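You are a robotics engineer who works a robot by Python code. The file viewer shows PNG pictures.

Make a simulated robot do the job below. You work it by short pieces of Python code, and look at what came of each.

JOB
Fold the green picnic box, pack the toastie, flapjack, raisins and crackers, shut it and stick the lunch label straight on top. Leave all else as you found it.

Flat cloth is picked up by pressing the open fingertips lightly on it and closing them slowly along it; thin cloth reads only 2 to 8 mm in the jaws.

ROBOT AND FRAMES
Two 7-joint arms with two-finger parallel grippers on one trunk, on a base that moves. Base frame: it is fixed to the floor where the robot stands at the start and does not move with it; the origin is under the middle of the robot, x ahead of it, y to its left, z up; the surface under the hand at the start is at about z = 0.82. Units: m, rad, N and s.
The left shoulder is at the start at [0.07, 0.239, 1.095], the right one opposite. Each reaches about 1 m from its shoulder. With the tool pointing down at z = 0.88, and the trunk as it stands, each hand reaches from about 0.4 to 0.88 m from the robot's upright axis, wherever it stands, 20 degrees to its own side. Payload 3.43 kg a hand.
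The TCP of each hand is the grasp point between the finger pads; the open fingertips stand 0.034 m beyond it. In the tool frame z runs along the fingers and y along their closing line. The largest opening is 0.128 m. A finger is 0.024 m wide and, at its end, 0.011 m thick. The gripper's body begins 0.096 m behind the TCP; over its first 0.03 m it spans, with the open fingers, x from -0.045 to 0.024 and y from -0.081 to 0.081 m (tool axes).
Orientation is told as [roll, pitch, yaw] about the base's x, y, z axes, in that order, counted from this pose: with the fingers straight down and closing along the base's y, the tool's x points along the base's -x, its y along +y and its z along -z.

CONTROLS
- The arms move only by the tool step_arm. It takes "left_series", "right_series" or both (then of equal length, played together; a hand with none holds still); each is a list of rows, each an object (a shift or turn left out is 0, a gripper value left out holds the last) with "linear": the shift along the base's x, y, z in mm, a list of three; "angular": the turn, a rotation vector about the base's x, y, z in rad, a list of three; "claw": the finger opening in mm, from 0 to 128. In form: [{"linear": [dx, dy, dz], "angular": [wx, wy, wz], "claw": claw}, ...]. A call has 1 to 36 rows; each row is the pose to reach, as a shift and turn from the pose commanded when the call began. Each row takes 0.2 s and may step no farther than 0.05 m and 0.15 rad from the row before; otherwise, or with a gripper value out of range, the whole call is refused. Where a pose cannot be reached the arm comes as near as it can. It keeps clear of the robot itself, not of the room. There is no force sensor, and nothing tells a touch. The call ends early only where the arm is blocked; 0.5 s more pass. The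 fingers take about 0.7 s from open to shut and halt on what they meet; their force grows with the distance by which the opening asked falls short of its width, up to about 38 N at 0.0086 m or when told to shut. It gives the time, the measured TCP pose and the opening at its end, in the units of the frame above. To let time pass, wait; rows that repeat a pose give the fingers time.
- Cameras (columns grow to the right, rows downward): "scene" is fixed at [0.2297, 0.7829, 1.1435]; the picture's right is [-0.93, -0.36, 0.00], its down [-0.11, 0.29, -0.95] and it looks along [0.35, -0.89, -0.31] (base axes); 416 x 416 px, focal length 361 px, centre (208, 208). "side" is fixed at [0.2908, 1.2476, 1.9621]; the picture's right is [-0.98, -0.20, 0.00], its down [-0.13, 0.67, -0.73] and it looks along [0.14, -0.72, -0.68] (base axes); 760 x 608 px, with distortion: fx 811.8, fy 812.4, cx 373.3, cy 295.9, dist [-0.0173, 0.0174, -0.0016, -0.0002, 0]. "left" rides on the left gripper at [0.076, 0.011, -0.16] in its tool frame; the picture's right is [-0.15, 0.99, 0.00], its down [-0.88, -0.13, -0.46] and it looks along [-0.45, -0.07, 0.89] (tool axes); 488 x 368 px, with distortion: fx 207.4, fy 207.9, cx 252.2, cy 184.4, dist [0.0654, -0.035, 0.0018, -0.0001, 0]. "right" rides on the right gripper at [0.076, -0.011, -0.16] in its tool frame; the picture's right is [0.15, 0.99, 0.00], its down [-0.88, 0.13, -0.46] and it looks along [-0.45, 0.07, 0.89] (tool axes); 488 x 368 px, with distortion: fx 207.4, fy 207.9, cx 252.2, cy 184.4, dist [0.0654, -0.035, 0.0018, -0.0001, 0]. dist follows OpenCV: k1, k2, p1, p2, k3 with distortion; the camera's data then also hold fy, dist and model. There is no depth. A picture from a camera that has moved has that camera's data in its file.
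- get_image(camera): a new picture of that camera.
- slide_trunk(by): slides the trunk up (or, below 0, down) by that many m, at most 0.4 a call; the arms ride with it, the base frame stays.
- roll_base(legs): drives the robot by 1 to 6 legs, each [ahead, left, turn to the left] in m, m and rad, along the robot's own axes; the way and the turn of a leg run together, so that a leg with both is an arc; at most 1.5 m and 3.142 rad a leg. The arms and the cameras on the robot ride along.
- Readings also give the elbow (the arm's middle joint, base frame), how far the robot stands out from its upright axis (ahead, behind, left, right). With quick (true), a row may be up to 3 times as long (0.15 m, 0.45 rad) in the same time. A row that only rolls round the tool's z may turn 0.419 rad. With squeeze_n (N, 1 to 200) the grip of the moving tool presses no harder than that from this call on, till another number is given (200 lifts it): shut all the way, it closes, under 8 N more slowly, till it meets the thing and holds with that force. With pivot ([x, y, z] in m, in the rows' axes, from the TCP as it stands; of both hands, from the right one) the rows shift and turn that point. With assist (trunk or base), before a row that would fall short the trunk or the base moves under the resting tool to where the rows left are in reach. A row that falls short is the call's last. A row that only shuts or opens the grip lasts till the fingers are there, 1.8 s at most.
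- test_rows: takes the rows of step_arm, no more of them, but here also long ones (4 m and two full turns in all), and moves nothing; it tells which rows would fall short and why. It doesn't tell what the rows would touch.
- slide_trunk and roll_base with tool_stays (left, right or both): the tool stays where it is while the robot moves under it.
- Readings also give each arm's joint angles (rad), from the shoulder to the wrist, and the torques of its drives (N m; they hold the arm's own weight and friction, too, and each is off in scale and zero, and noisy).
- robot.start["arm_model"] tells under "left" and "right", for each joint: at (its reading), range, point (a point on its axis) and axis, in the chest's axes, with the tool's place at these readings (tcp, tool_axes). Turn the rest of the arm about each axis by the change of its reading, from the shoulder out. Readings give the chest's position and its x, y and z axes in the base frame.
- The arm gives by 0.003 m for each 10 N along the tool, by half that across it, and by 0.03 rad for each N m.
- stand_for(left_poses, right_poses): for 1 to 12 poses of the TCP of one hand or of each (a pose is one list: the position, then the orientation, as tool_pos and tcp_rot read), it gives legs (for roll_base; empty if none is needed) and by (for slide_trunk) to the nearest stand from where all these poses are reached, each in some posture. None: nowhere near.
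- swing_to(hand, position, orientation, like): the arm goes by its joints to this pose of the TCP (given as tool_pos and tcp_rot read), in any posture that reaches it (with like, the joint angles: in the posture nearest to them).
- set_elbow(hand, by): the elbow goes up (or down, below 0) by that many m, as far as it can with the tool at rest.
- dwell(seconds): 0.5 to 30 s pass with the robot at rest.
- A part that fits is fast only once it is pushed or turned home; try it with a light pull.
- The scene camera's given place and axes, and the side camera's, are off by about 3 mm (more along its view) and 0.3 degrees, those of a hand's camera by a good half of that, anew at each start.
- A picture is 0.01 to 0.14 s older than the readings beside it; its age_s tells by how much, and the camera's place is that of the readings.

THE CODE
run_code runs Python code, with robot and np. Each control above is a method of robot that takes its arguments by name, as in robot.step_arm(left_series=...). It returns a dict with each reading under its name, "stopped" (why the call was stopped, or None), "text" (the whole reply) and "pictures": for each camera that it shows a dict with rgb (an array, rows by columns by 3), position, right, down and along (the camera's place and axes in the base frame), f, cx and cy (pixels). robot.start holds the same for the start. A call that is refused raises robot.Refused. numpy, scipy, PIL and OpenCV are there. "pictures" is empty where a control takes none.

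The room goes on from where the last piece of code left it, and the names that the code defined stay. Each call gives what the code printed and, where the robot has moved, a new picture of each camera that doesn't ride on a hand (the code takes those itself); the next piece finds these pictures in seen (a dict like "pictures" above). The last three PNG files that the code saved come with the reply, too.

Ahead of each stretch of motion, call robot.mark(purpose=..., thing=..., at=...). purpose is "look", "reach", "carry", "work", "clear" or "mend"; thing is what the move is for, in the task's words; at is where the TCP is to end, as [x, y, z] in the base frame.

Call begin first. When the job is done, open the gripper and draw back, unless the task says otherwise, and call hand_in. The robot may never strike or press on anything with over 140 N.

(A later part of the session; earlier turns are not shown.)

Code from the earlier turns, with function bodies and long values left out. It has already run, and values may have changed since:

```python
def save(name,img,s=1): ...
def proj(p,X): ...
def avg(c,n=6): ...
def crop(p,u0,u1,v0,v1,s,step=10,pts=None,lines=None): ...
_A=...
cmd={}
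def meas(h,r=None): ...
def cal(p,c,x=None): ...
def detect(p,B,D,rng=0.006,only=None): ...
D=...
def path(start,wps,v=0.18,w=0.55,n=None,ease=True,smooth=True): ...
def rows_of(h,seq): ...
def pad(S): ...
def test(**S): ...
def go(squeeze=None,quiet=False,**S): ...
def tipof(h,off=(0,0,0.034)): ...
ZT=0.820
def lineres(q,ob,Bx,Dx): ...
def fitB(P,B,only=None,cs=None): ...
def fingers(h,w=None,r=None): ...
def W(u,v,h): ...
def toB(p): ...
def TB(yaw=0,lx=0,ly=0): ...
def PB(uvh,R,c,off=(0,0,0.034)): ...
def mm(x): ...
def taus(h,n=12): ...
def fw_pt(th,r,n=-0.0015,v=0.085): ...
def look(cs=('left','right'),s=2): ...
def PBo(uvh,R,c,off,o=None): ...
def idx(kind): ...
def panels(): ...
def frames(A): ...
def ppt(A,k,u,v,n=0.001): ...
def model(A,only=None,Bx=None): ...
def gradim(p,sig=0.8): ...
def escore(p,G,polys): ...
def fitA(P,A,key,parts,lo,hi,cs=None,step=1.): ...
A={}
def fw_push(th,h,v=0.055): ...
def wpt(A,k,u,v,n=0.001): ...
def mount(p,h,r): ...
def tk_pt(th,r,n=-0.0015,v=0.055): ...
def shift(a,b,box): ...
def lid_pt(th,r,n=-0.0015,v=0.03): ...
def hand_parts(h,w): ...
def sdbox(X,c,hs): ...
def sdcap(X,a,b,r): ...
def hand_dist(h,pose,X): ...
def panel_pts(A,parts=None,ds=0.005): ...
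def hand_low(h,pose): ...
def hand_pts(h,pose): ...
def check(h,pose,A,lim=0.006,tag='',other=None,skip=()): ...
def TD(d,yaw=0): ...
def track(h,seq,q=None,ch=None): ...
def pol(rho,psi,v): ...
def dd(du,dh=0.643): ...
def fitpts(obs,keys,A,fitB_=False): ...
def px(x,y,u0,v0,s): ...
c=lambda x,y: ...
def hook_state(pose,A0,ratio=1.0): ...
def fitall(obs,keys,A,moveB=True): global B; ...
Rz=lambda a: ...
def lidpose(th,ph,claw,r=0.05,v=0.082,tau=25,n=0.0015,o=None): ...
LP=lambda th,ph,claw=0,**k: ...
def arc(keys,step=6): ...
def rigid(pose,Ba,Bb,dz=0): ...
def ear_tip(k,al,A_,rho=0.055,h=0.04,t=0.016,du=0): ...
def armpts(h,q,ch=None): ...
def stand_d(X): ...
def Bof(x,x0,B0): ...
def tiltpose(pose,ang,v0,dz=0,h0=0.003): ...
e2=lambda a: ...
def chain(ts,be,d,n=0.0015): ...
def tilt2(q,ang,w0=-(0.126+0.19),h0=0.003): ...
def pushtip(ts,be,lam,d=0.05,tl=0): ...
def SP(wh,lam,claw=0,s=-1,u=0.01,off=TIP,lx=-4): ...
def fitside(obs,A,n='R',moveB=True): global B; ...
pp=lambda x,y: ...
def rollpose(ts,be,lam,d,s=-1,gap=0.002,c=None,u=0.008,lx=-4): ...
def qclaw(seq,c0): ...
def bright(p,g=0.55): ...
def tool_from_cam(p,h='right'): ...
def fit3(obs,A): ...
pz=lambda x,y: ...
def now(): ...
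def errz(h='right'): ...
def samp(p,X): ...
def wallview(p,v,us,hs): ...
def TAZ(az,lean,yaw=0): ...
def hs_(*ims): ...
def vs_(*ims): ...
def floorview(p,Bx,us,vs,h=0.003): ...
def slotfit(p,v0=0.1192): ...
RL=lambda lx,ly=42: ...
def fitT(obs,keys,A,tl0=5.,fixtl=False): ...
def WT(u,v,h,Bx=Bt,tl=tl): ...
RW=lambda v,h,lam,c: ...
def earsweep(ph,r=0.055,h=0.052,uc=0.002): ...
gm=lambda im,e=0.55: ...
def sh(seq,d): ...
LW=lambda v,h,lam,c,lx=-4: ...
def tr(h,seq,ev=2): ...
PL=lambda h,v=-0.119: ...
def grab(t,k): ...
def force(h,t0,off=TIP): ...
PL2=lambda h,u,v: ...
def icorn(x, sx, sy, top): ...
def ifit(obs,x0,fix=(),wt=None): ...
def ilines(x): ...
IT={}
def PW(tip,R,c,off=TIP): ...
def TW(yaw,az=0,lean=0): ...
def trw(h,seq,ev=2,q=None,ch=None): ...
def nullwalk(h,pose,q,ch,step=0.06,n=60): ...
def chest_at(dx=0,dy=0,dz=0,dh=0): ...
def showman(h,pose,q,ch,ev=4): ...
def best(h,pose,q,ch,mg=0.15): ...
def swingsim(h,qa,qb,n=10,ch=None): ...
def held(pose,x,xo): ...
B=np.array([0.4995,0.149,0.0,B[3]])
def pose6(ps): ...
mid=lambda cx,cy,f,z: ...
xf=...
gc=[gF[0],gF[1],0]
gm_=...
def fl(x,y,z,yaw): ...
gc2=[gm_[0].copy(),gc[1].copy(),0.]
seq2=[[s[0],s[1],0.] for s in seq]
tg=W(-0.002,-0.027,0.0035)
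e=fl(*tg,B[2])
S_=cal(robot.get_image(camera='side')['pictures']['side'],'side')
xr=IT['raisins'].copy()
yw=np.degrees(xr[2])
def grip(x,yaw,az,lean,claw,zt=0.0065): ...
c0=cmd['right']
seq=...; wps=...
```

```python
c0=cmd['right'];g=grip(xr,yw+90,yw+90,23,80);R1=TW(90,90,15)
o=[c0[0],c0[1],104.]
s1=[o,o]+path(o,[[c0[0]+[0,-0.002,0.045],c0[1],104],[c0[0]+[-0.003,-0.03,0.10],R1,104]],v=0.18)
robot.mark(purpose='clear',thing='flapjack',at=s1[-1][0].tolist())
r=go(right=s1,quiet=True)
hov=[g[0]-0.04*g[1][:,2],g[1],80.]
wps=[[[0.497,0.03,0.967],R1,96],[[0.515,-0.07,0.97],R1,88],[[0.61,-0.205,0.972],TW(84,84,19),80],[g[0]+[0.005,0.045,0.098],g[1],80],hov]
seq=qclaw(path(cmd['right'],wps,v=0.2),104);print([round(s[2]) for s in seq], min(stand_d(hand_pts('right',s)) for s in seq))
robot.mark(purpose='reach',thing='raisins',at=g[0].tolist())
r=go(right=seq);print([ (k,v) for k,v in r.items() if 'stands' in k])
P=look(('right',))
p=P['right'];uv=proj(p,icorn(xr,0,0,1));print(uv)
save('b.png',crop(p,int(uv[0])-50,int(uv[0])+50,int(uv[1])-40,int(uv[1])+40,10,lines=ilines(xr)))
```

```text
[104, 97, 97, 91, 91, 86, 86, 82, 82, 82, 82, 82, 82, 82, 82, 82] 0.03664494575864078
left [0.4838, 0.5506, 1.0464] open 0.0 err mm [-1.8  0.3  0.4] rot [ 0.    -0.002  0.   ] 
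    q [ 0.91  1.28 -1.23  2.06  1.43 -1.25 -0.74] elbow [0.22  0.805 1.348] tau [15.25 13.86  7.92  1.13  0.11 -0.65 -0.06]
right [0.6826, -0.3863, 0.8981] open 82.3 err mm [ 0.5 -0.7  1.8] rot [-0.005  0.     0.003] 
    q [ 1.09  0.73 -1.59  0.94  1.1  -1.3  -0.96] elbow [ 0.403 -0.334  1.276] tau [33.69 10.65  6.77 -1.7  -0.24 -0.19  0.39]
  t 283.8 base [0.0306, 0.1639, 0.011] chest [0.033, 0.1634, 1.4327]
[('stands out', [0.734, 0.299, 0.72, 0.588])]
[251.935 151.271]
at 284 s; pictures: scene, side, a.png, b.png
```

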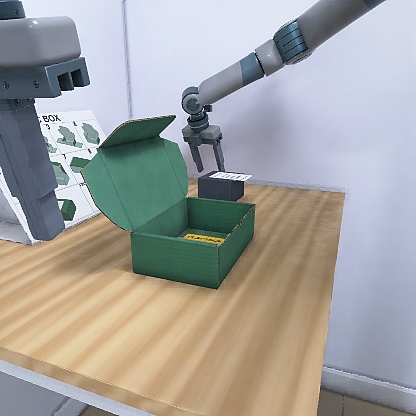

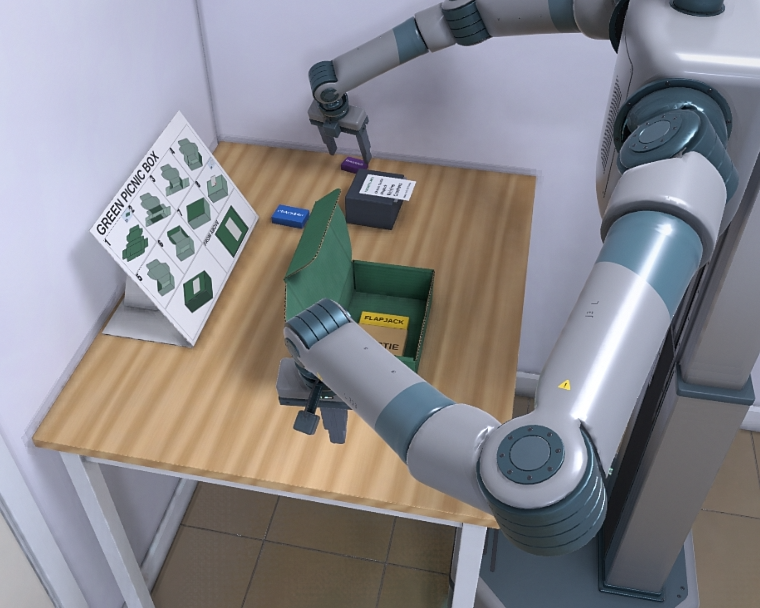

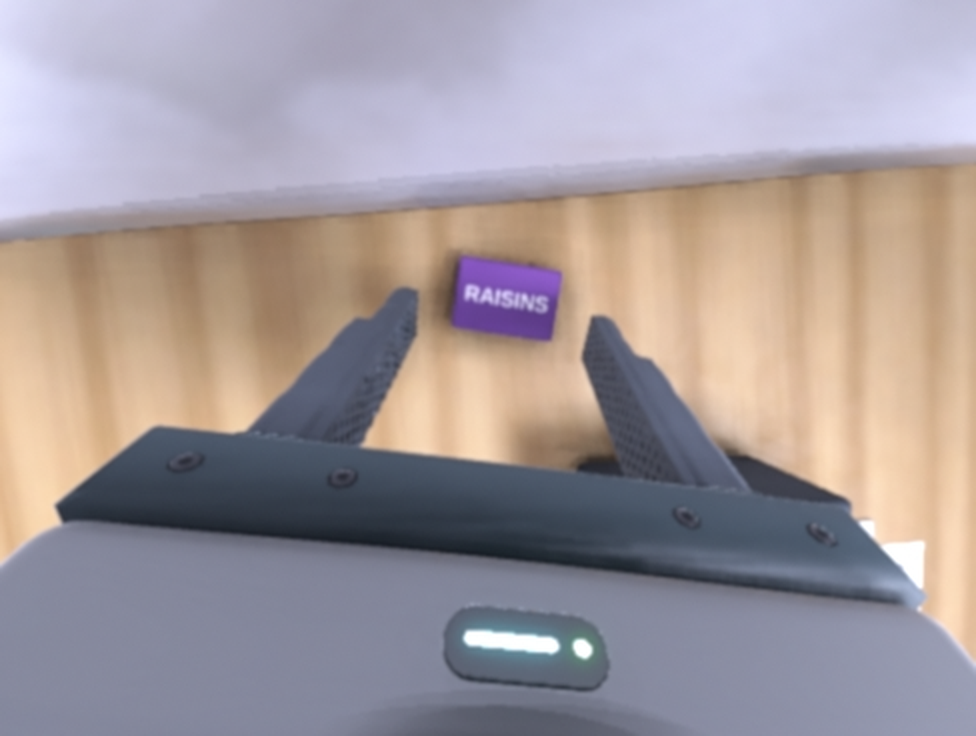

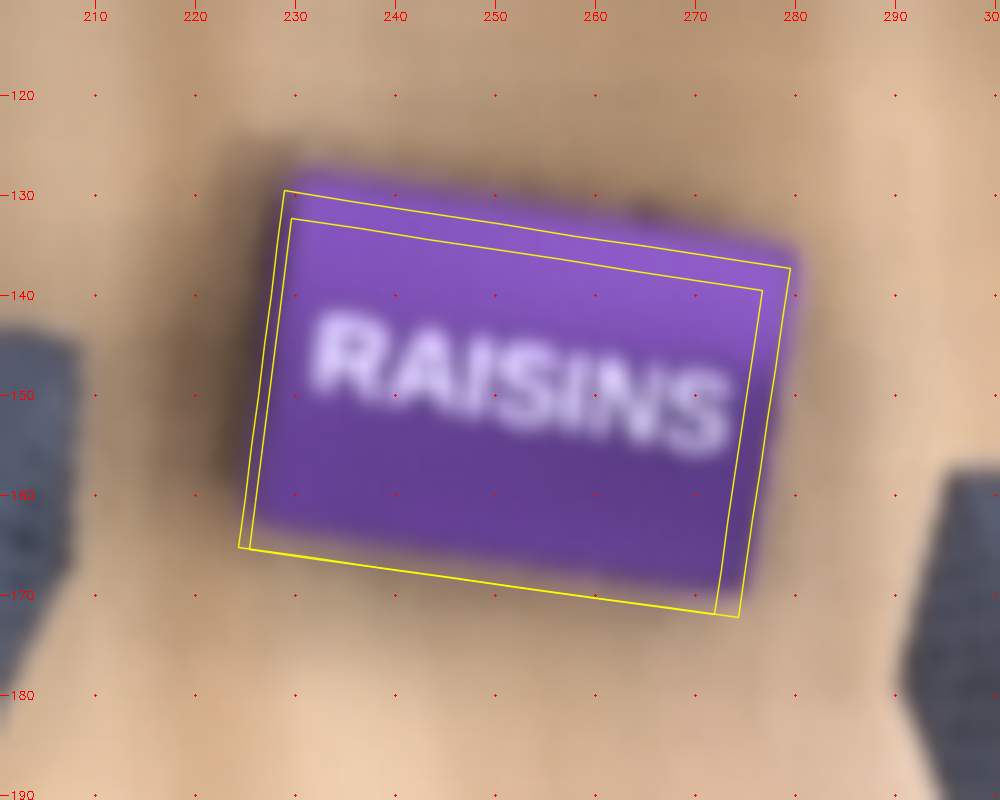

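```python
xr[:2]+=[-0.0012,-0.0022]
g=grip(xr,yw+90,yw+90,23,82.3);g[0]=g[0]-np.array([0.0005,-0.0007,0.0008])
s1=path(cmd['right'],[[g[0],g[1],cmd['right'][2]]],v=0.12)
robot.mark(purpose='reach',thing='raisins',at=g[0].tolist())
r=go(right=s1+[[g[0],g[1],0.]],squeeze=12)
gr=[meas('right')[0],g[1].copy(),0.]
P=look(('right',))
def rs(x,y,z,yaw): return held(gr,xr,(x,y,yaw,z))
tg=W(0.0,0.045,0.025)
for yaw in (0,-0.2):
    e=rs(*tg,yaw)
    wps=[rs(xr[0]+0.002,xr[1]+0.012,0.87,xr[2]),rs(0.665,-0.35,0.925,xr[2]),rs(0.605,-0.2,0.932,-0.15),rs(0.51,-0.065,0.93,yaw),rs(0.495,0.06,0.925,yaw),rs(tg[0],tg[1]-0.025,0.90,yaw),rs(tg[0],tg[1],0.868,yaw),e]
    seq=path(cmd['right'],wps,v=0.2);trw('right',seq,3)
    for i,s in enumerate(seq):
        if i%2==0 or i==len(seq)-1: s=[s[0],s[1],66];X=hand_pts('right',s);check('right',s,A,0.015,str(i)+' stand %.3f ymin %.3f'%(stand_d(X),X[:,1].min()),other=cmd['left'])
    test(right=seq)
```

```text
left [0.4838, 0.5506, 1.0464] open 0.0 err mm [-1.8  0.3  0.4] rot [ 0.    -0.002  0.   ] 
    q [ 0.91  1.28 -1.23  2.06  1.43 -1.25 -0.74] elbow [0.22  0.805 1.348] tau [14.8  14.11  7.86  0.93  0.16 -0.52 -0.18]
right [0.6759, -0.4029, 0.8597] open 57.2 err mm [-0.8 -0.6  1. ] rot [-0.002  0.003 -0.001] 
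    q [ 1.04  0.68 -1.59  0.8   1.12 -1.22 -1.02] elbow [ 0.401 -0.32   1.254] tau [32.47 12.02  7.23 -1.7  -0.23 -0.19  0.34]
  t 287.3 base [0.0306, 0.1639, 0.011] chest [0.033, 0.1633, 1.4327]
0 [ 0.674 -0.413  0.848] 0.0 [ 1.07  0.7  -1.59  0.83  1.12 -1.25 -1.01] 0.0 [ 0.41 -0.32  1.26] 0.76 ymin -0.362
3 [ 0.661 -0.343  0.934] 0.0 [ 1.18  0.8  -1.6   1.26  1.1  -1.48 -0.77] 0.0 [ 0.4  -0.36  1.31] 0.53 ymin -0.360
6 [ 0.618 -0.231  0.94 ] 0.0 [ 1.17  0.76 -1.61  1.56  1.07 -1.6  -0.51] 0.0 [ 0.41 -0.35  1.3 ] 0.4 ymin -0.347
9 [ 0.548 -0.131  0.94 ] 0.0 [ 1.13  0.69 -1.64  1.84  1.03 -1.72 -0.27] 0.0 [ 0.42 -0.32  1.28] 0.29 ymin -0.321
12 [ 0.502 -0.028  0.937] 0.0 [ 1.09  0.5  -1.66  1.92  1.03 -1.83 -0.08] 0.0 [ 0.45 -0.25  1.25] 0.18 ymin -0.250
15 [0.494 0.094 0.929] 0.0 [ 1.06  0.22 -1.65  1.75  1.05 -1.89  0.01] 0.0 [ 0.47 -0.13  1.22] 0.12 ymin -0.135
18 [0.496 0.191 0.874] 0.0 [ 0.99 -0.03 -1.69  1.41  0.99 -1.8  -0.04] 0.0 [ 0.45 -0.03  1.2 ] 0.21 ymin -0.076
19 [0.496 0.191 0.853] 0.0 [ 0.97 -0.04 -1.71  1.36  0.97 -1.76 -0.06] 0.0 [ 0.45 -0.03  1.19] 0.24 ymin -0.076
0 stand 0.054 ymin -0.446 clear
2 stand 0.049 ymin -0.408 clear
4 stand 0.038 ymin -0.340 clear
6 stand 0.041 ymin -0.262 clear
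8 stand 0.052 ymin -0.192 clear
10 stand 0.092 ymin -0.127 clear
12 stand 0.159 ymin -0.054 clear
14 stand 0.236 ymin 0.027 clear
16 stand 0.315 ymin 0.108 clear
18 stand 0.370 ymin 0.164 clear
19 stand 0.370 ymin 0.164 clear
TEST 20 rows: every row is in reach
0 [ 0.674 -0.413  0.848] 0.0 [ 1.07  0.7  -1.59  0.83  1.12 -1.25 -1.01] 0.0 [ 0.41 -0.32  1.26] 0.76 ymin -0.362
3 [ 0.661 -0.343  0.934] 0.0 [ 1.18  0.8  -1.6   1.26  1.1  -1.48 -0.77] 0.0 [ 0.4  -0.36  1.31] 0.53 ymin -0.360
6 [ 0.618 -0.231  0.94 ] 0.0 [ 1.17  0.76 -1.61  1.56  1.07 -1.6  -0.51] 0.0 [ 0.41 -0.35  1.3 ] 0.4 ymin -0.347
9 [ 0.548 -0.131  0.94 ] 0.0 [ 1.12  0.68 -1.62  1.8   1.07 -1.73 -0.2 ] 0.0 [ 0.42 -0.32  1.28] 0.27 ymin -0.318
12 [ 0.501 -0.027  0.937] 0.0 [ 1.07  0.49 -1.61  1.86  1.09 -1.84  0.05] 0.0 [ 0.44 -0.25  1.25] 0.17 ymin -0.247
15 [0.494 0.095 0.929] 0.0 [ 1.05  0.22 -1.61  1.69  1.11 -1.89  0.15] 0.0 [ 0.47 -0.13  1.22] 0.12 ymin -0.134
18 [0.496 0.191 0.874] 0.0 [ 0.99 -0.03 -1.65  1.35  1.05 -1.8   0.09] 0.0 [ 0.45 -0.03  1.2 ] 0.21 ymin -0.076
19 [0.496 0.191 0.853] 0.0 [ 0.97 -0.04 -1.67  1.31  1.03 -1.76  0.07] 0.0 [ 0.45 -0.02  1.19] 0.24 ymin -0.076
0 stand 0.054 ymin -0.446 clear
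2 stand 0.049 ymin -0.408 clear
4 stand 0.038 ymin -0.340 clear
6 stand 0.041 ymin -0.262 clear
8 stand 0.051 ymin -0.194 clear
10 stand 0.087 ymin -0.131 clear
12 stand 0.151 ymin -0.059 rail/tuck 11.8; body/tuck -2.0
14 stand 0.229 ymin 0.022 rail/tuck 14.5; body/tuck 4.2
16 stand 0.307 ymin 0.103 body/tuck 4.9
18 stand 0.362 ymin 0.159 clear
19 stand 0.362 ymin 0.159 clear
TEST 20 rows: every row is in reach
at 287 s; pictures: scene, side, a.png
```

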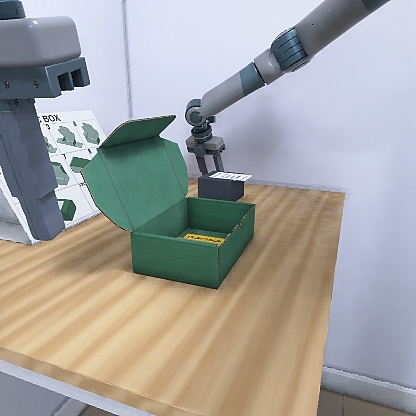

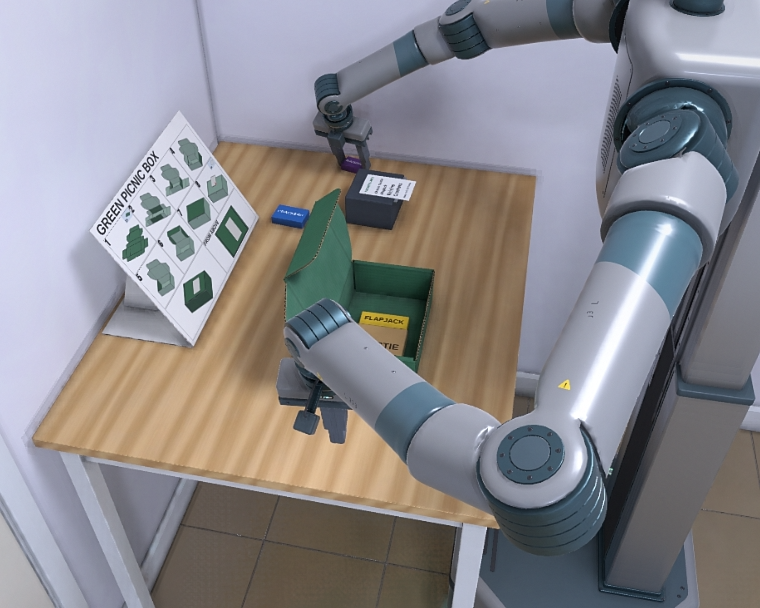

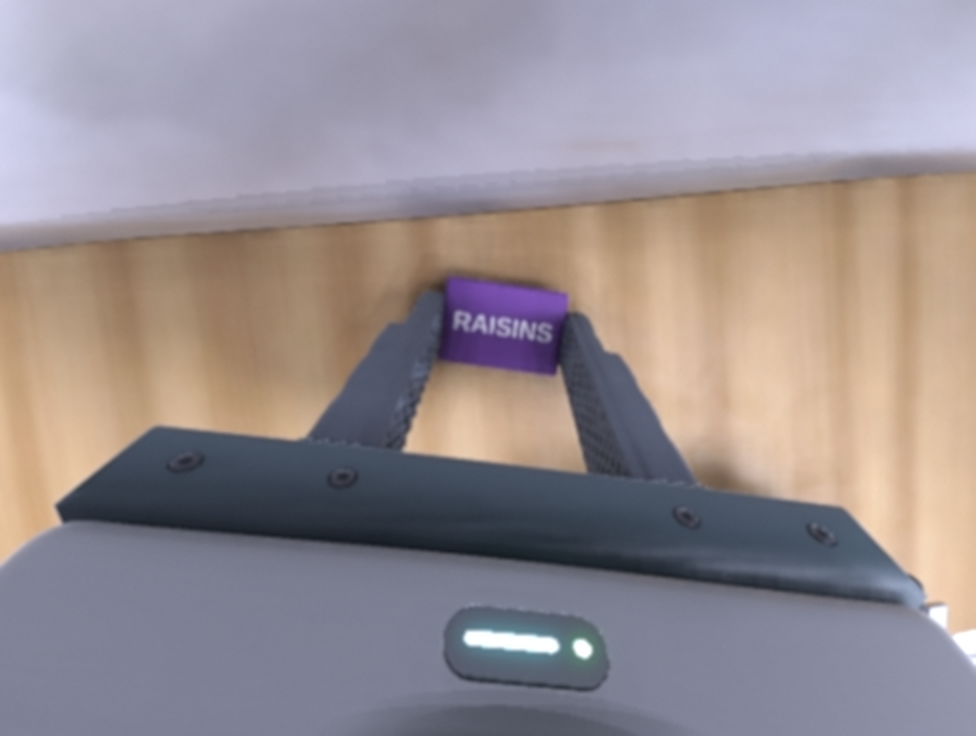

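```python
tg=W(-0.001,0.047,0.0245);yaw=B[2]
e=rs(*tg,yaw)
wps=[rs(xr[0]+0.002,xr[1]+0.012,0.87,xr[2]),rs(0.665,-0.35,0.925,xr[2]),rs(0.605,-0.2,0.932,-0.12),rs(0.508,-0.065,0.93,yaw+0.03),rs(0.493,0.06,0.925,yaw+0.03),rs(tg[0],tg[1]-0.025,0.90,yaw),rs(tg[0],tg[1],0.868,yaw),e]
seq=path(cmd['right'],wps,v=0.19)
robot.mark(purpose='carry',thing='raisins',at=e[0].tolist())
r=go(right=seq)
P=look(('right',))
S_=cal(avg('side'),'side');xc=IT['crackers'].copy()
save('b.png',crop(S_,260,320,190,240,16,lines=ilines(xc)))
```

```text
left [0.4835, 0.551, 1.0466] open 0.0 err mm [-2.1  0.7  0.6] rot [0. 0. 0.] 
    q [ 0.91  1.28 -1.23  2.06  1.42 -1.25 -0.74] elbow [0.221 0.804 1.35 ] tau [14.29 13.29  7.6   0.89  0.13 -0.63  0.01]
right [0.4944, 0.2095, 0.8881] open 57.3 err mm [-0.6  3.3  3.9] rot [-0.005  0.001  0.001] 
    q [ 1.07 -0.06 -1.85  1.39  1.1  -1.67  0.01] elbow [ 0.466 -0.017  1.221] tau [26.52 -3.92  7.61  1.1  -0.08  0.16  0.16]
  t 292.1 base [0.0306, 0.1639, 0.011] chest [0.0313, 0.1658, 1.4334]
at 292 s; pictures: scene, side, a.png, b.png
```

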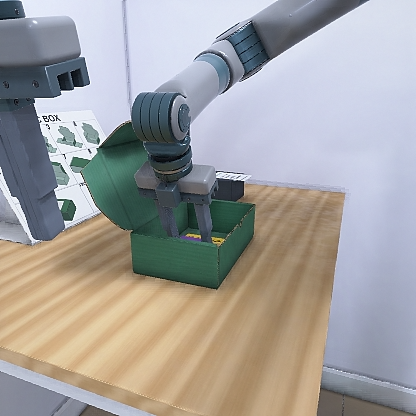

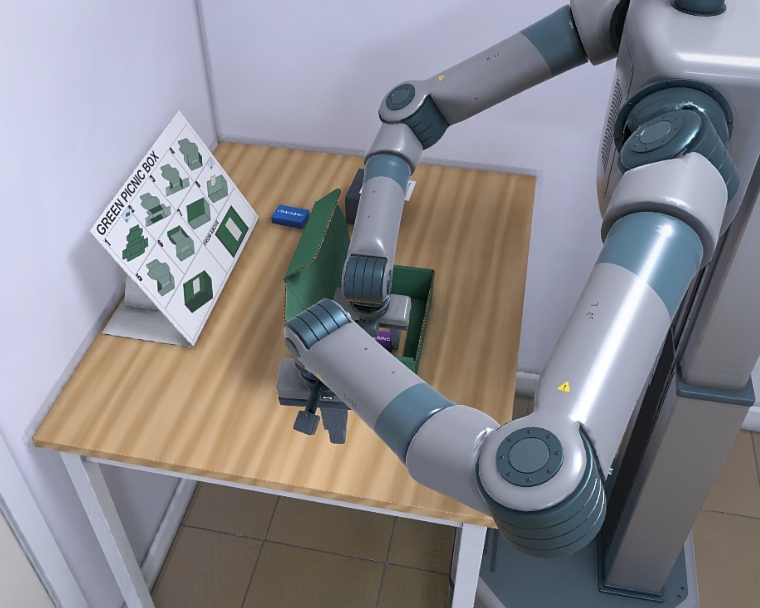

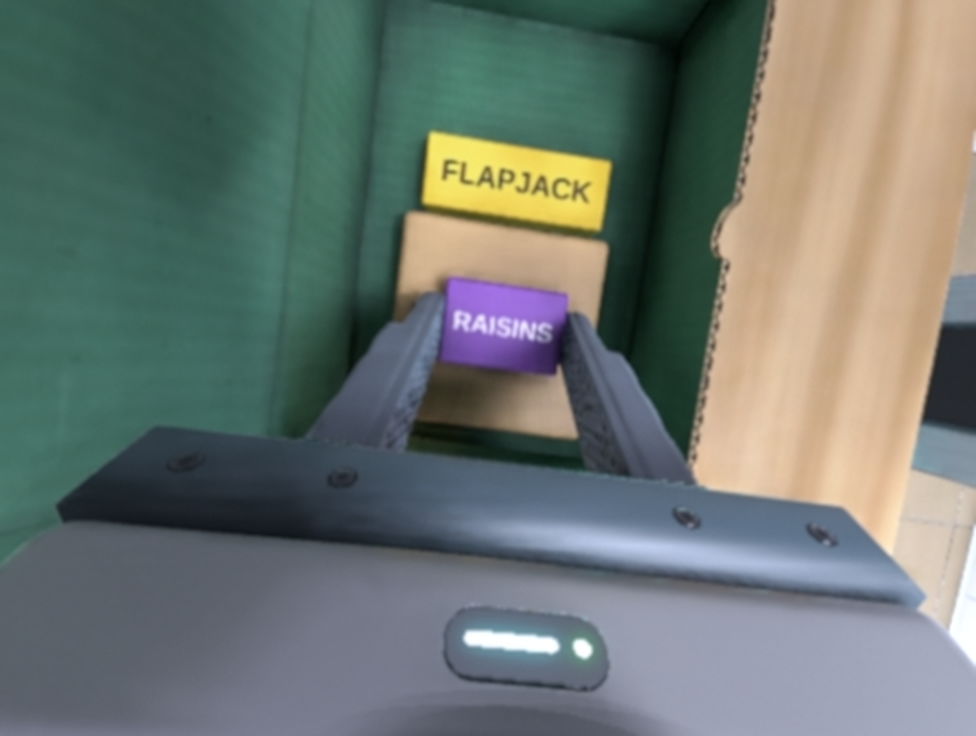

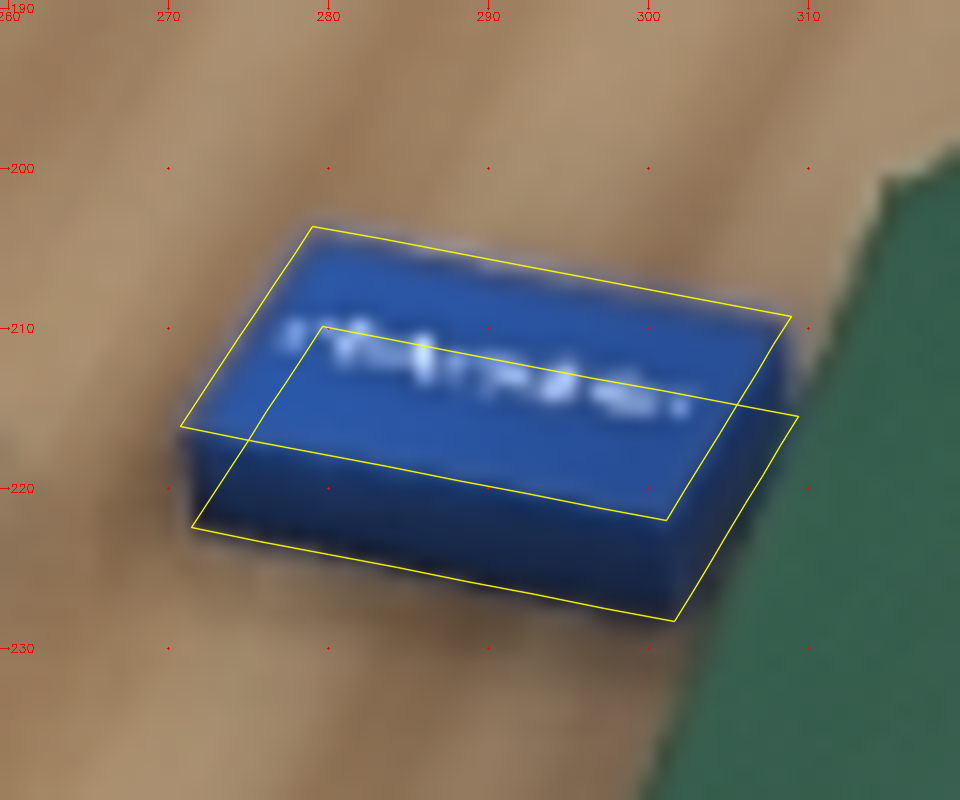

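```python
c0=cmd['right'];yc=np.degrees(xc[2]);g=grip(xc,yc+90,yc+90,10,92)
o=[c0[0],c0[1],72.]
s1=[o,o]+path(o,[[c0[0]+[0,-0.002,0.04],c0[1],72],[c0[0]+[-0.003,-0.04,0.08],TW(91,91,20),72]],v=0.18)
hov=[g[0]-0.045*g[1][:,2],g[1],92.]
wps=[[[0.495,0.04,0.968],TW(91,91,16),80],[[0.52,-0.075,0.968],TW(90,90,12),92],[[0.63,-0.15,0.965],TW(86,86,10),92],[g[0]+[-0.03,0.012,0.085],g[1],92],hov]
seq=qclaw(path(s1[-1],wps,v=0.2),72)
trw('right',s1+seq,3)
for i,s in enumerate(s1+seq):
    if i%2==0: X=hand_pts('right',s);check('right',s,A,0.02,str(i)+' stand %.3f xmax %.3f'%(stand_d(X),X[:,0].max()))
print([round(s[2]) for s in seq]);ok=test(right=s1+seq)
```

```text
0 [0.495 0.193 0.853] 72.0 [ 1.06 -0.06 -1.85  1.36  1.1  -1.66 -0.01] 0.0002 [ 0.47 -0.02  1.22] 0.35 ymin -0.074
3 [0.495 0.19  0.899] 72.0 [ 1.12 -0.02 -1.81  1.48  1.15 -1.72  0.03] 0.0 [ 0.48 -0.03  1.24] 0.29 ymin -0.074
6 [0.492 0.135 0.933] 72 [ 1.17  0.15 -1.77  1.72  1.16 -1.72  0.07] 0.0 [ 0.49 -0.1   1.26] 0.28 ymin -0.105
9 [0.496 0.02  0.935] 81.1 [ 1.19  0.46 -1.79  1.94  1.11 -1.63 -0.01] 0.0 [ 0.47 -0.23  1.28] 0.38 ymin -0.232
12 [ 0.524 -0.089  0.935] 89.0 [ 1.22  0.73 -1.78  1.95  1.1  -1.47 -0.24] 0.0 [ 0.42 -0.33  1.31] 0.54 ymin -0.334
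15 [ 0.624 -0.155  0.932] 89.0 [ 1.26  0.74 -1.74  1.61  1.22 -1.35 -0.54] 0.0 [ 0.42 -0.34  1.33] 0.65 ymin -0.339
18 [ 0.74  -0.171  0.913] 89.0 [ 1.25  0.53 -1.7   1.04  1.33 -1.29 -0.87] 0.0001 [ 0.46 -0.26  1.31] 0.71 ymin -0.260
20 [ 0.776 -0.175  0.87 ] 89.0 [ 1.18  0.35 -1.67  0.63  1.37 -1.22 -1.1 ] 0.0001 [ 0.48 -0.19  1.28] 0.6 ymin -0.190
0 stand 0.372 xmax 0.561 clear
2 stand 0.372 xmax 0.561 clear
4 stand 0.351 xmax 0.559 clear
6 stand 0.317 xmax 0.558 clear
8 stand 0.242 xmax 0.560 clear
10 stand 0.165 xmax 0.567 rail/tuck 19.4; body/tuck 19.8
12 stand 0.099 xmax 0.590 clear
14 stand 0.055 xmax 0.655 clear
16 stand 0.042 xmax 0.732 clear
18 stand 0.046 xmax 0.810 clear
20 stand 0.071 xmax 0.847 clear
[72, 76, 76, 81, 85, 89, 89, 89, 89, 89, 89, 89, 89, 89, 89]
TEST 21 rows: every row is in reach
at 292 s; pictures: scene, side
```

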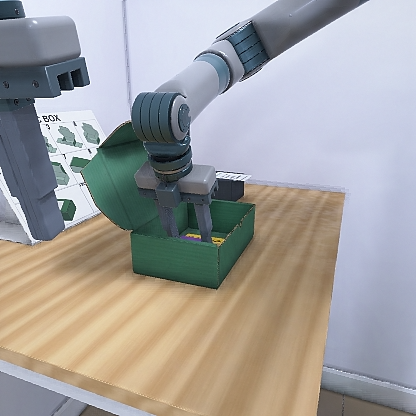

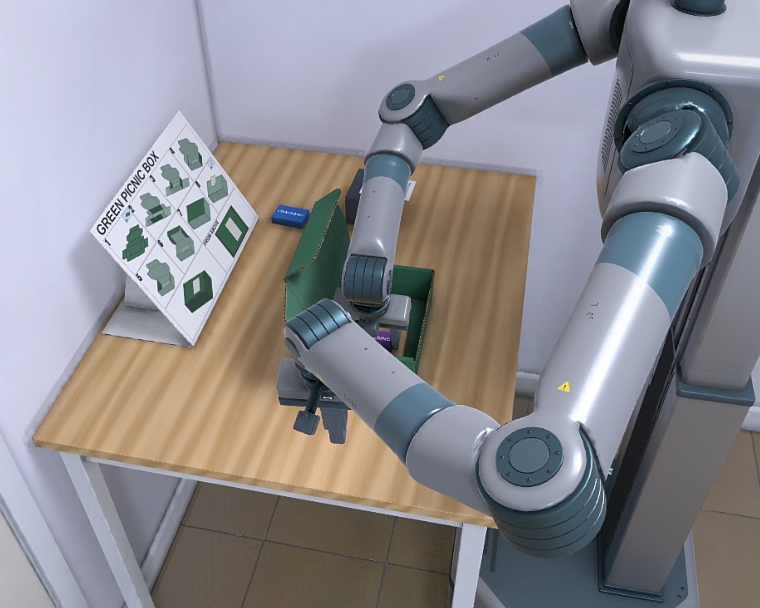

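```python
fin=path(seq[-1],[[g[0],g[1],seq[-1][2]]],v=0.12)
print(track('right',s1+seq+fin)[-1])
if test(right=s1+seq+fin):
    robot.mark(purpose='clear',thing='raisins',at=s1[-1][0].tolist())
    r=go(right=s1,quiet=True)
    robot.mark(purpose='reach',thing='crackers',at=g[0].tolist())
    r=go(right=seq)
    P=look(('right',))
    p=P['right'];uv=proj(p,icorn(xc,0,0,1));print(uv)
    save('b.png',crop(p,int(uv[0])-50,int(uv[0])+50,int(uv[1])-40,int(uv[1])+40,10,lines=ilines(xc)))
```

```text
(array([ 1.112,  0.21 , -1.638,  0.282,  1.412, -1.135, -1.302]), np.float64(0.00011498779012101666), array([ 0.478, -0.13 ,  1.245]))
TEST 24 rows: every row is in reach
left [0.4845, 0.552, 1.0457] open 0.0 err mm [-1.1  1.7 -0.3] rot [-0.002 -0.     0.   ] 
    q [ 0.91  1.28 -1.23  2.06  1.42 -1.24 -0.74] elbow [0.219 0.808 1.351] tau [15.68 12.69  7.9   1.51  0.02 -0.65 -0.08]
right [0.777, -0.1713, 0.9034] open 89.5 err mm [ 0.4 -1.7  0. ] rot [-0.005 -0.001  0.008] 
    q [ 1.2   0.39 -1.68  0.72  1.35 -1.22 -1.05] elbow [ 0.479 -0.21   1.28 ] tau [40.53  5.78  5.73 -3.03 -0.25 -0.14  0.22]
  t 298.9 base [0.0306, 0.1639, 0.011] chest [0.0334, 0.1645, 1.4331]
[251.204 150.572]
at 299 s; pictures: scene, side, a.png, b.png
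```

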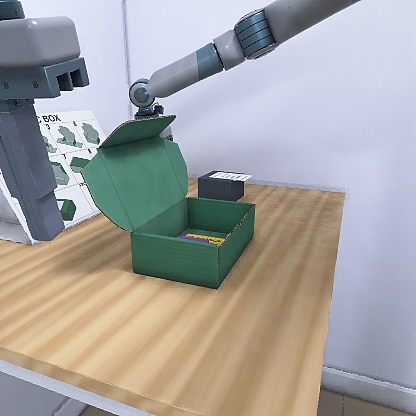

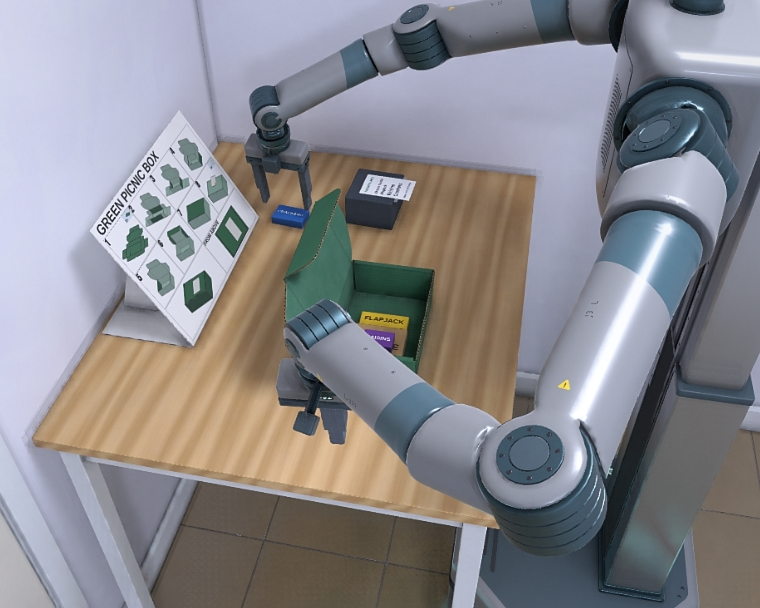

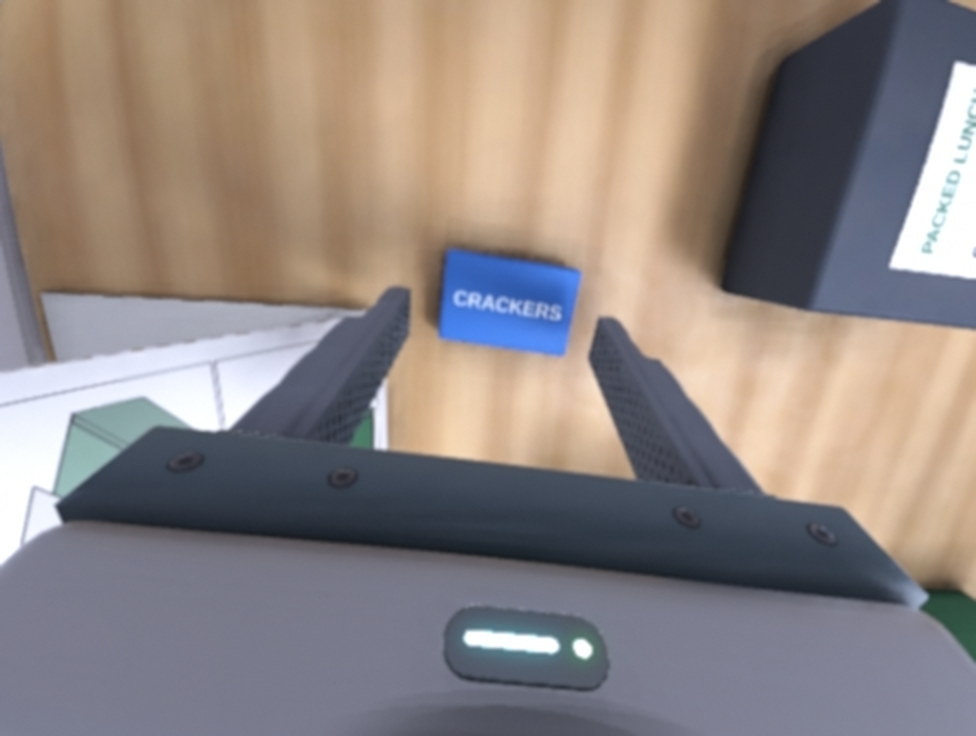

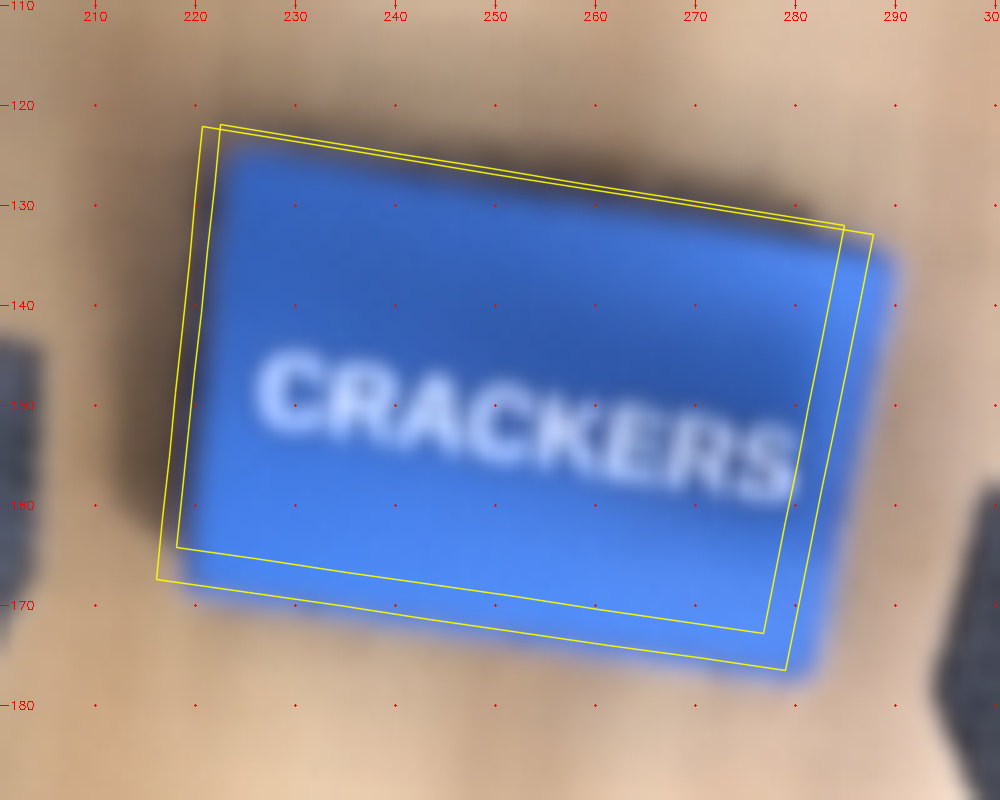

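```python
PLAB=[P['right']]
xc=ifit([(p,(223.2,124.3),(1,-1,1)),(p,(290.3,134.8),(-1,-1,1)),(p,(282.2,178.3),(-1,1,1)),(p,(219.2,169.2),(1,1,1))],xc,fix=(5,))
yc=np.degrees(xc[2]);g=grip(xc,yc+90,yc+90,10,cmd['right'][2]);g[0]=g[0]-np.array([0.0003,-0.0012,0.0])
s1=path(cmd['right'],[g],v=0.12)
robot.mark(purpose='reach',thing='crackers',at=g[0].tolist())
r=go(right=s1+[[g[0],g[1],0.]],squeeze=12)
gr=[meas('right')[0],g[1].copy(),0.]
P=look(('right',));PLAB.append(P['right'])
def cs_(x,y,z,yaw): return held(gr,xc,(x,y,yaw,z))
tg=W(0.0,-0.0795,0.0035);yaw=B[2]
e=cs_(*tg,yaw)
wps=[cs_(xc[0]-0.004,xc[1]+0.002,0.86,xc[2]),cs_(0.72,-0.165,0.915,xc[2]),cs_(0.61,-0.135,0.928,-0.04),cs_(0.515,-0.06,0.927,yaw),cs_(0.497,0.03,0.92,yaw),cs_(tg[0],tg[1],0.888,yaw),cs_(tg[0],tg[1],0.855,yaw),e]
seq=path(cmd['right'],wps,v=0.19);trw('right',seq,3)
for i,s in enumerate(seq):
    if i%1==0 or i==len(seq)-1: s=[s[0],s[1],78];X=hand_pts('right',s);check('right',s,A,0.02,str(i)+' stand %.3f'%(stand_d(X)))
test(right=seq)
```

```text
[0.7721, -0.1804, -0.0935, 0.0745, 0.0501, 0.0181] yaw -5.4 [ 0.2  0.2  0.3 -0.1 -0.2 -0.3 -0.3  0.2]
left [0.4844, 0.5522, 1.0457] open 0.0 err mm [-1.2  1.9 -0.3] rot [-0.002 -0.     0.   ] 
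    q [ 0.91  1.28 -1.23  2.06  1.42 -1.24 -0.74] elbow [0.219 0.808 1.351] tau [15.2  12.66  7.5   0.22  0.18 -0.55 -0.04]
right [0.7703, -0.1738, 0.8604] open 74.4 err mm [-1.9  0.4  1.3] rot [-0.004 -0.003 -0.001] 
    q [ 1.13  0.34 -1.66  0.58  1.35 -1.16 -1.12] elbow [ 0.475 -0.185  1.253] tau [38.84  6.36  5.37 -1.98 -0.11  0.33  0.26]
  t 301.2 base [0.0306, 0.1639, 0.011] chest [0.0331, 0.1648, 1.4331]
0 [ 0.77  -0.179  0.845] 0.0 [ 1.15  0.34 -1.66  0.59  1.35 -1.18 -1.12] 0.0002 [ 0.48 -0.19  1.26] 0.56 ymin -0.186
3 [ 0.706 -0.161  0.925] 0.0 [ 1.26  0.61 -1.7   1.26  1.29 -1.33 -0.75] 0.0 [ 0.45 -0.29  1.32] 0.68 ymin -0.291
6 [ 0.598 -0.13   0.935] 0.0 [ 1.25  0.75 -1.74  1.72  1.18 -1.38 -0.46] 0.0 [ 0.42 -0.34  1.32] 0.62 ymin -0.341
9 [ 0.512 -0.059  0.934] 0.0 [ 1.21  0.69 -1.78  1.99  1.09 -1.47 -0.18] 0.0 [ 0.43 -0.32  1.3 ] 0.53 ymin -0.322
12 [0.495 0.051 0.918] 0.0 [ 1.16  0.44 -1.77  1.92  1.08 -1.54 -0.02] 0.0 [ 0.46 -0.23  1.27] 0.47 ymin -0.228
15 [0.496 0.068 0.83 ] 0.0 [ 1.04  0.36 -1.82  1.71  0.98 -1.42 -0.06] 0.0 [ 0.45 -0.2   1.22] 0.59 ymin -0.196
0 stand 0.069 clear
1 stand 0.064 clear
2 stand 0.047 clear
3 stand 0.041 clear
4 stand 0.048 clear
5 stand 0.056 clear
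6 stand 0.063 clear
7 stand 0.079 clear
8 stand 0.101 clear
9 stand 0.127 clear
10 stand 0.160 body/tuck 19.6
11 stand 0.198 clear
12 stand 0.231 clear
13 stand 0.247 clear
14 stand 0.240 clear
15 stand 0.229 tip+/base 7.4; tip-/base 7.4; tip+/table 8.3; tip-/table 8.3
TEST 16 rows: every row is in reach
at 301 s; pictures: scene, side, a.png
```

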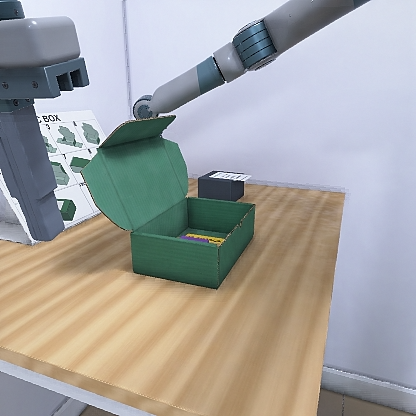

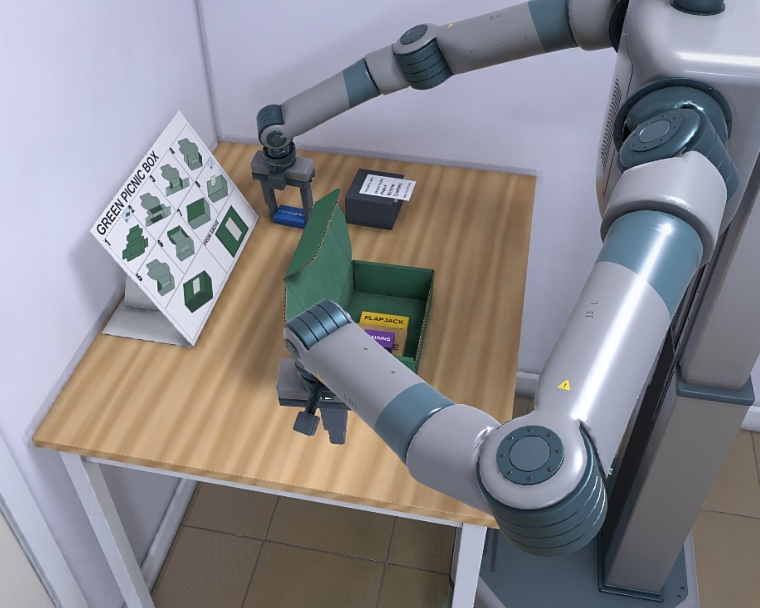

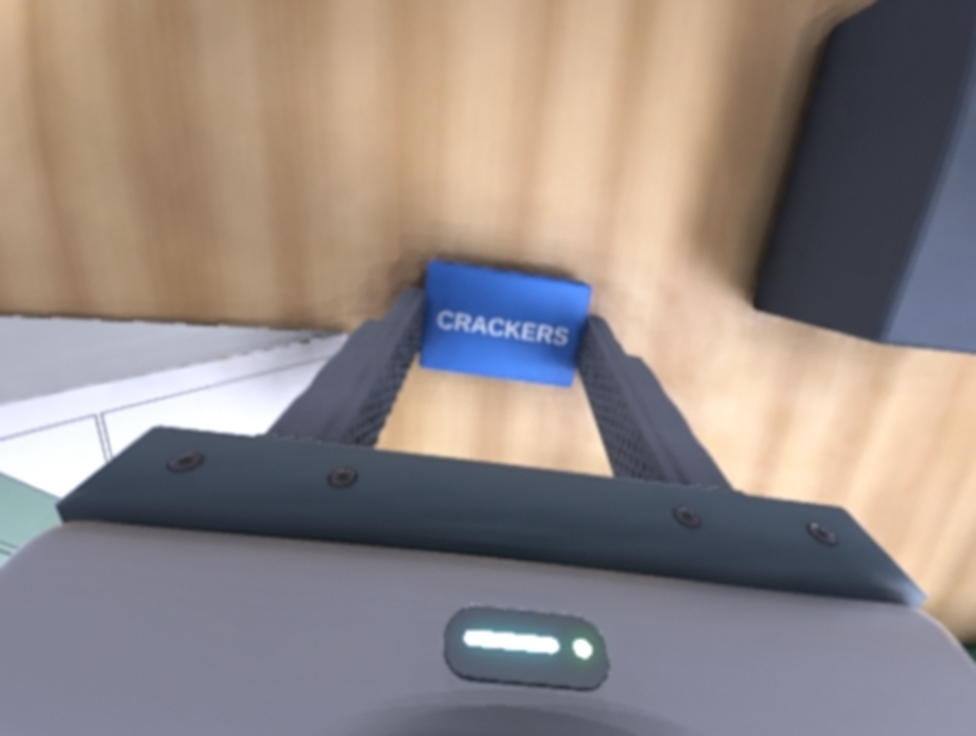

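```python
tg=W(0.0,-0.0775,0.003);e=cs_(*tg,yaw)
wps=[cs_(xc[0]-0.004,xc[1]+0.002,0.86,xc[2]),cs_(0.72,-0.165,0.915,xc[2]),cs_(0.61,-0.135,0.928,-0.04),cs_(0.513,-0.06,0.927,yaw),cs_(0.496,0.025,0.925,yaw),cs_(0.497,0.066,0.909,yaw),cs_(tg[0],tg[1],0.87,yaw),e]
seq=path(cmd['right'],wps,v=0.18)
robot.mark(purpose='carry',thing='crackers',at=e[0].tolist())
r=go(right=seq)
P=look(('right',))
```

```text
left [0.4846, 0.5523, 1.0456] open 0.0 err mm [-1.   2.  -0.4] rot [-0.002 -0.     0.   ] 
    q [ 0.91  1.28 -1.24  2.06  1.42 -1.24 -0.74] elbow [0.221 0.806 1.347] tau [15.47 13.04  8.29  1.77 -0.04 -0.64 -0.05]
right [0.4946, 0.0757, 0.865] open 74.4 err mm [-1.6 -0.3  1.6] rot [ 0.001 -0.002 -0.   ] 
    q [ 1.04  0.36 -1.83  1.73  0.97 -1.43 -0.04] elbow [ 0.454 -0.195  1.218] tau [29.52  2.28  7.47  4.29 -0.14  0.02  0.35]
  t 305.1 base [0.0306, 0.1639, 0.011] chest [0.034, 0.1659, 1.4344]
at 305 s; pictures: scene, side, a.png
```

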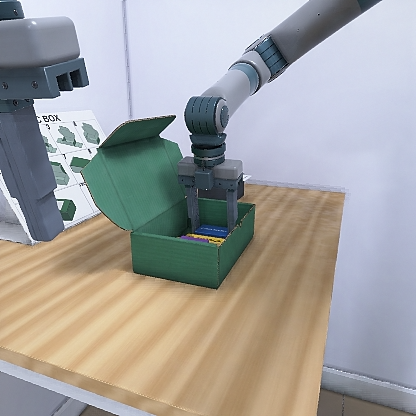

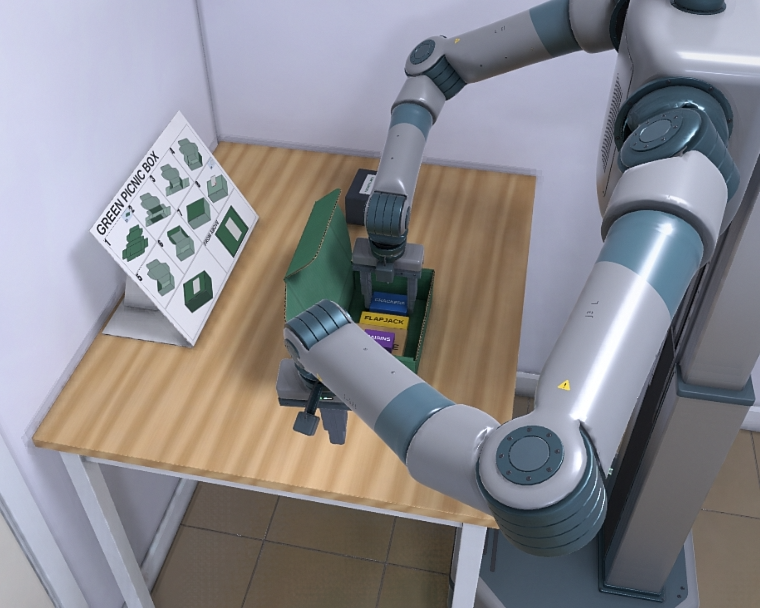

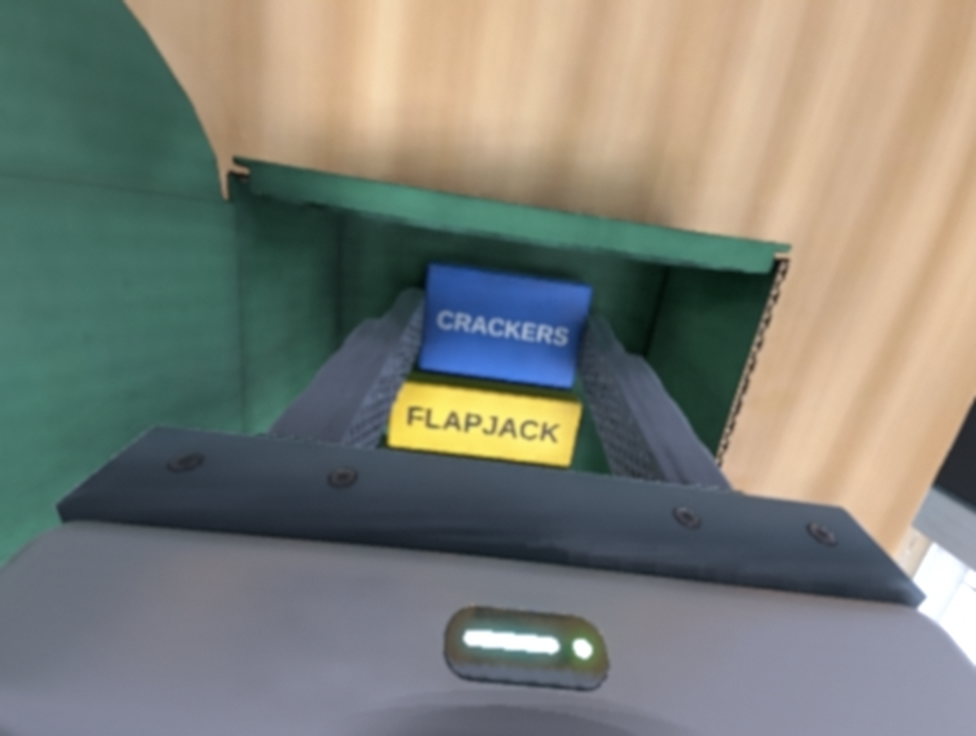

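```python
print(D)
P={c:cal(avg(c),c) for c in ['side','scene']}
parts=['lid','tuck','flL','flR','front','back','outL','outR']
save('a.png',crop(P['scene'],70,270,100,300,5,lines=model(A,parts)));save('b.png',crop(P['side'],270,450,180,380,5,lines=model(A,parts)))
```

```text
{'a': np.float64(0.08150044840363126), 'b': np.float64(0.1260691619490886), 'fw': np.float64(0.1591728982205595), 'bw': np.float64(0.15969435432358448), 'lid': np.float64(0.31927015081950366), 'tuck': np.float64(0.3906112217019826), 'eh': np.float64(0.12269729210186396), 'et': np.float64(0.20013345339401145), 'lh': np.float64(0.11434609513878961), 'lt': np.float64(0.18302530182119212), 'r1': 0.204, 'r2': 0.211, 'it': np.float64(0.2879246867681286), 'tw': np.float64(0.10952508990485432)}
at 305 s; pictures: a.png, b.png
```

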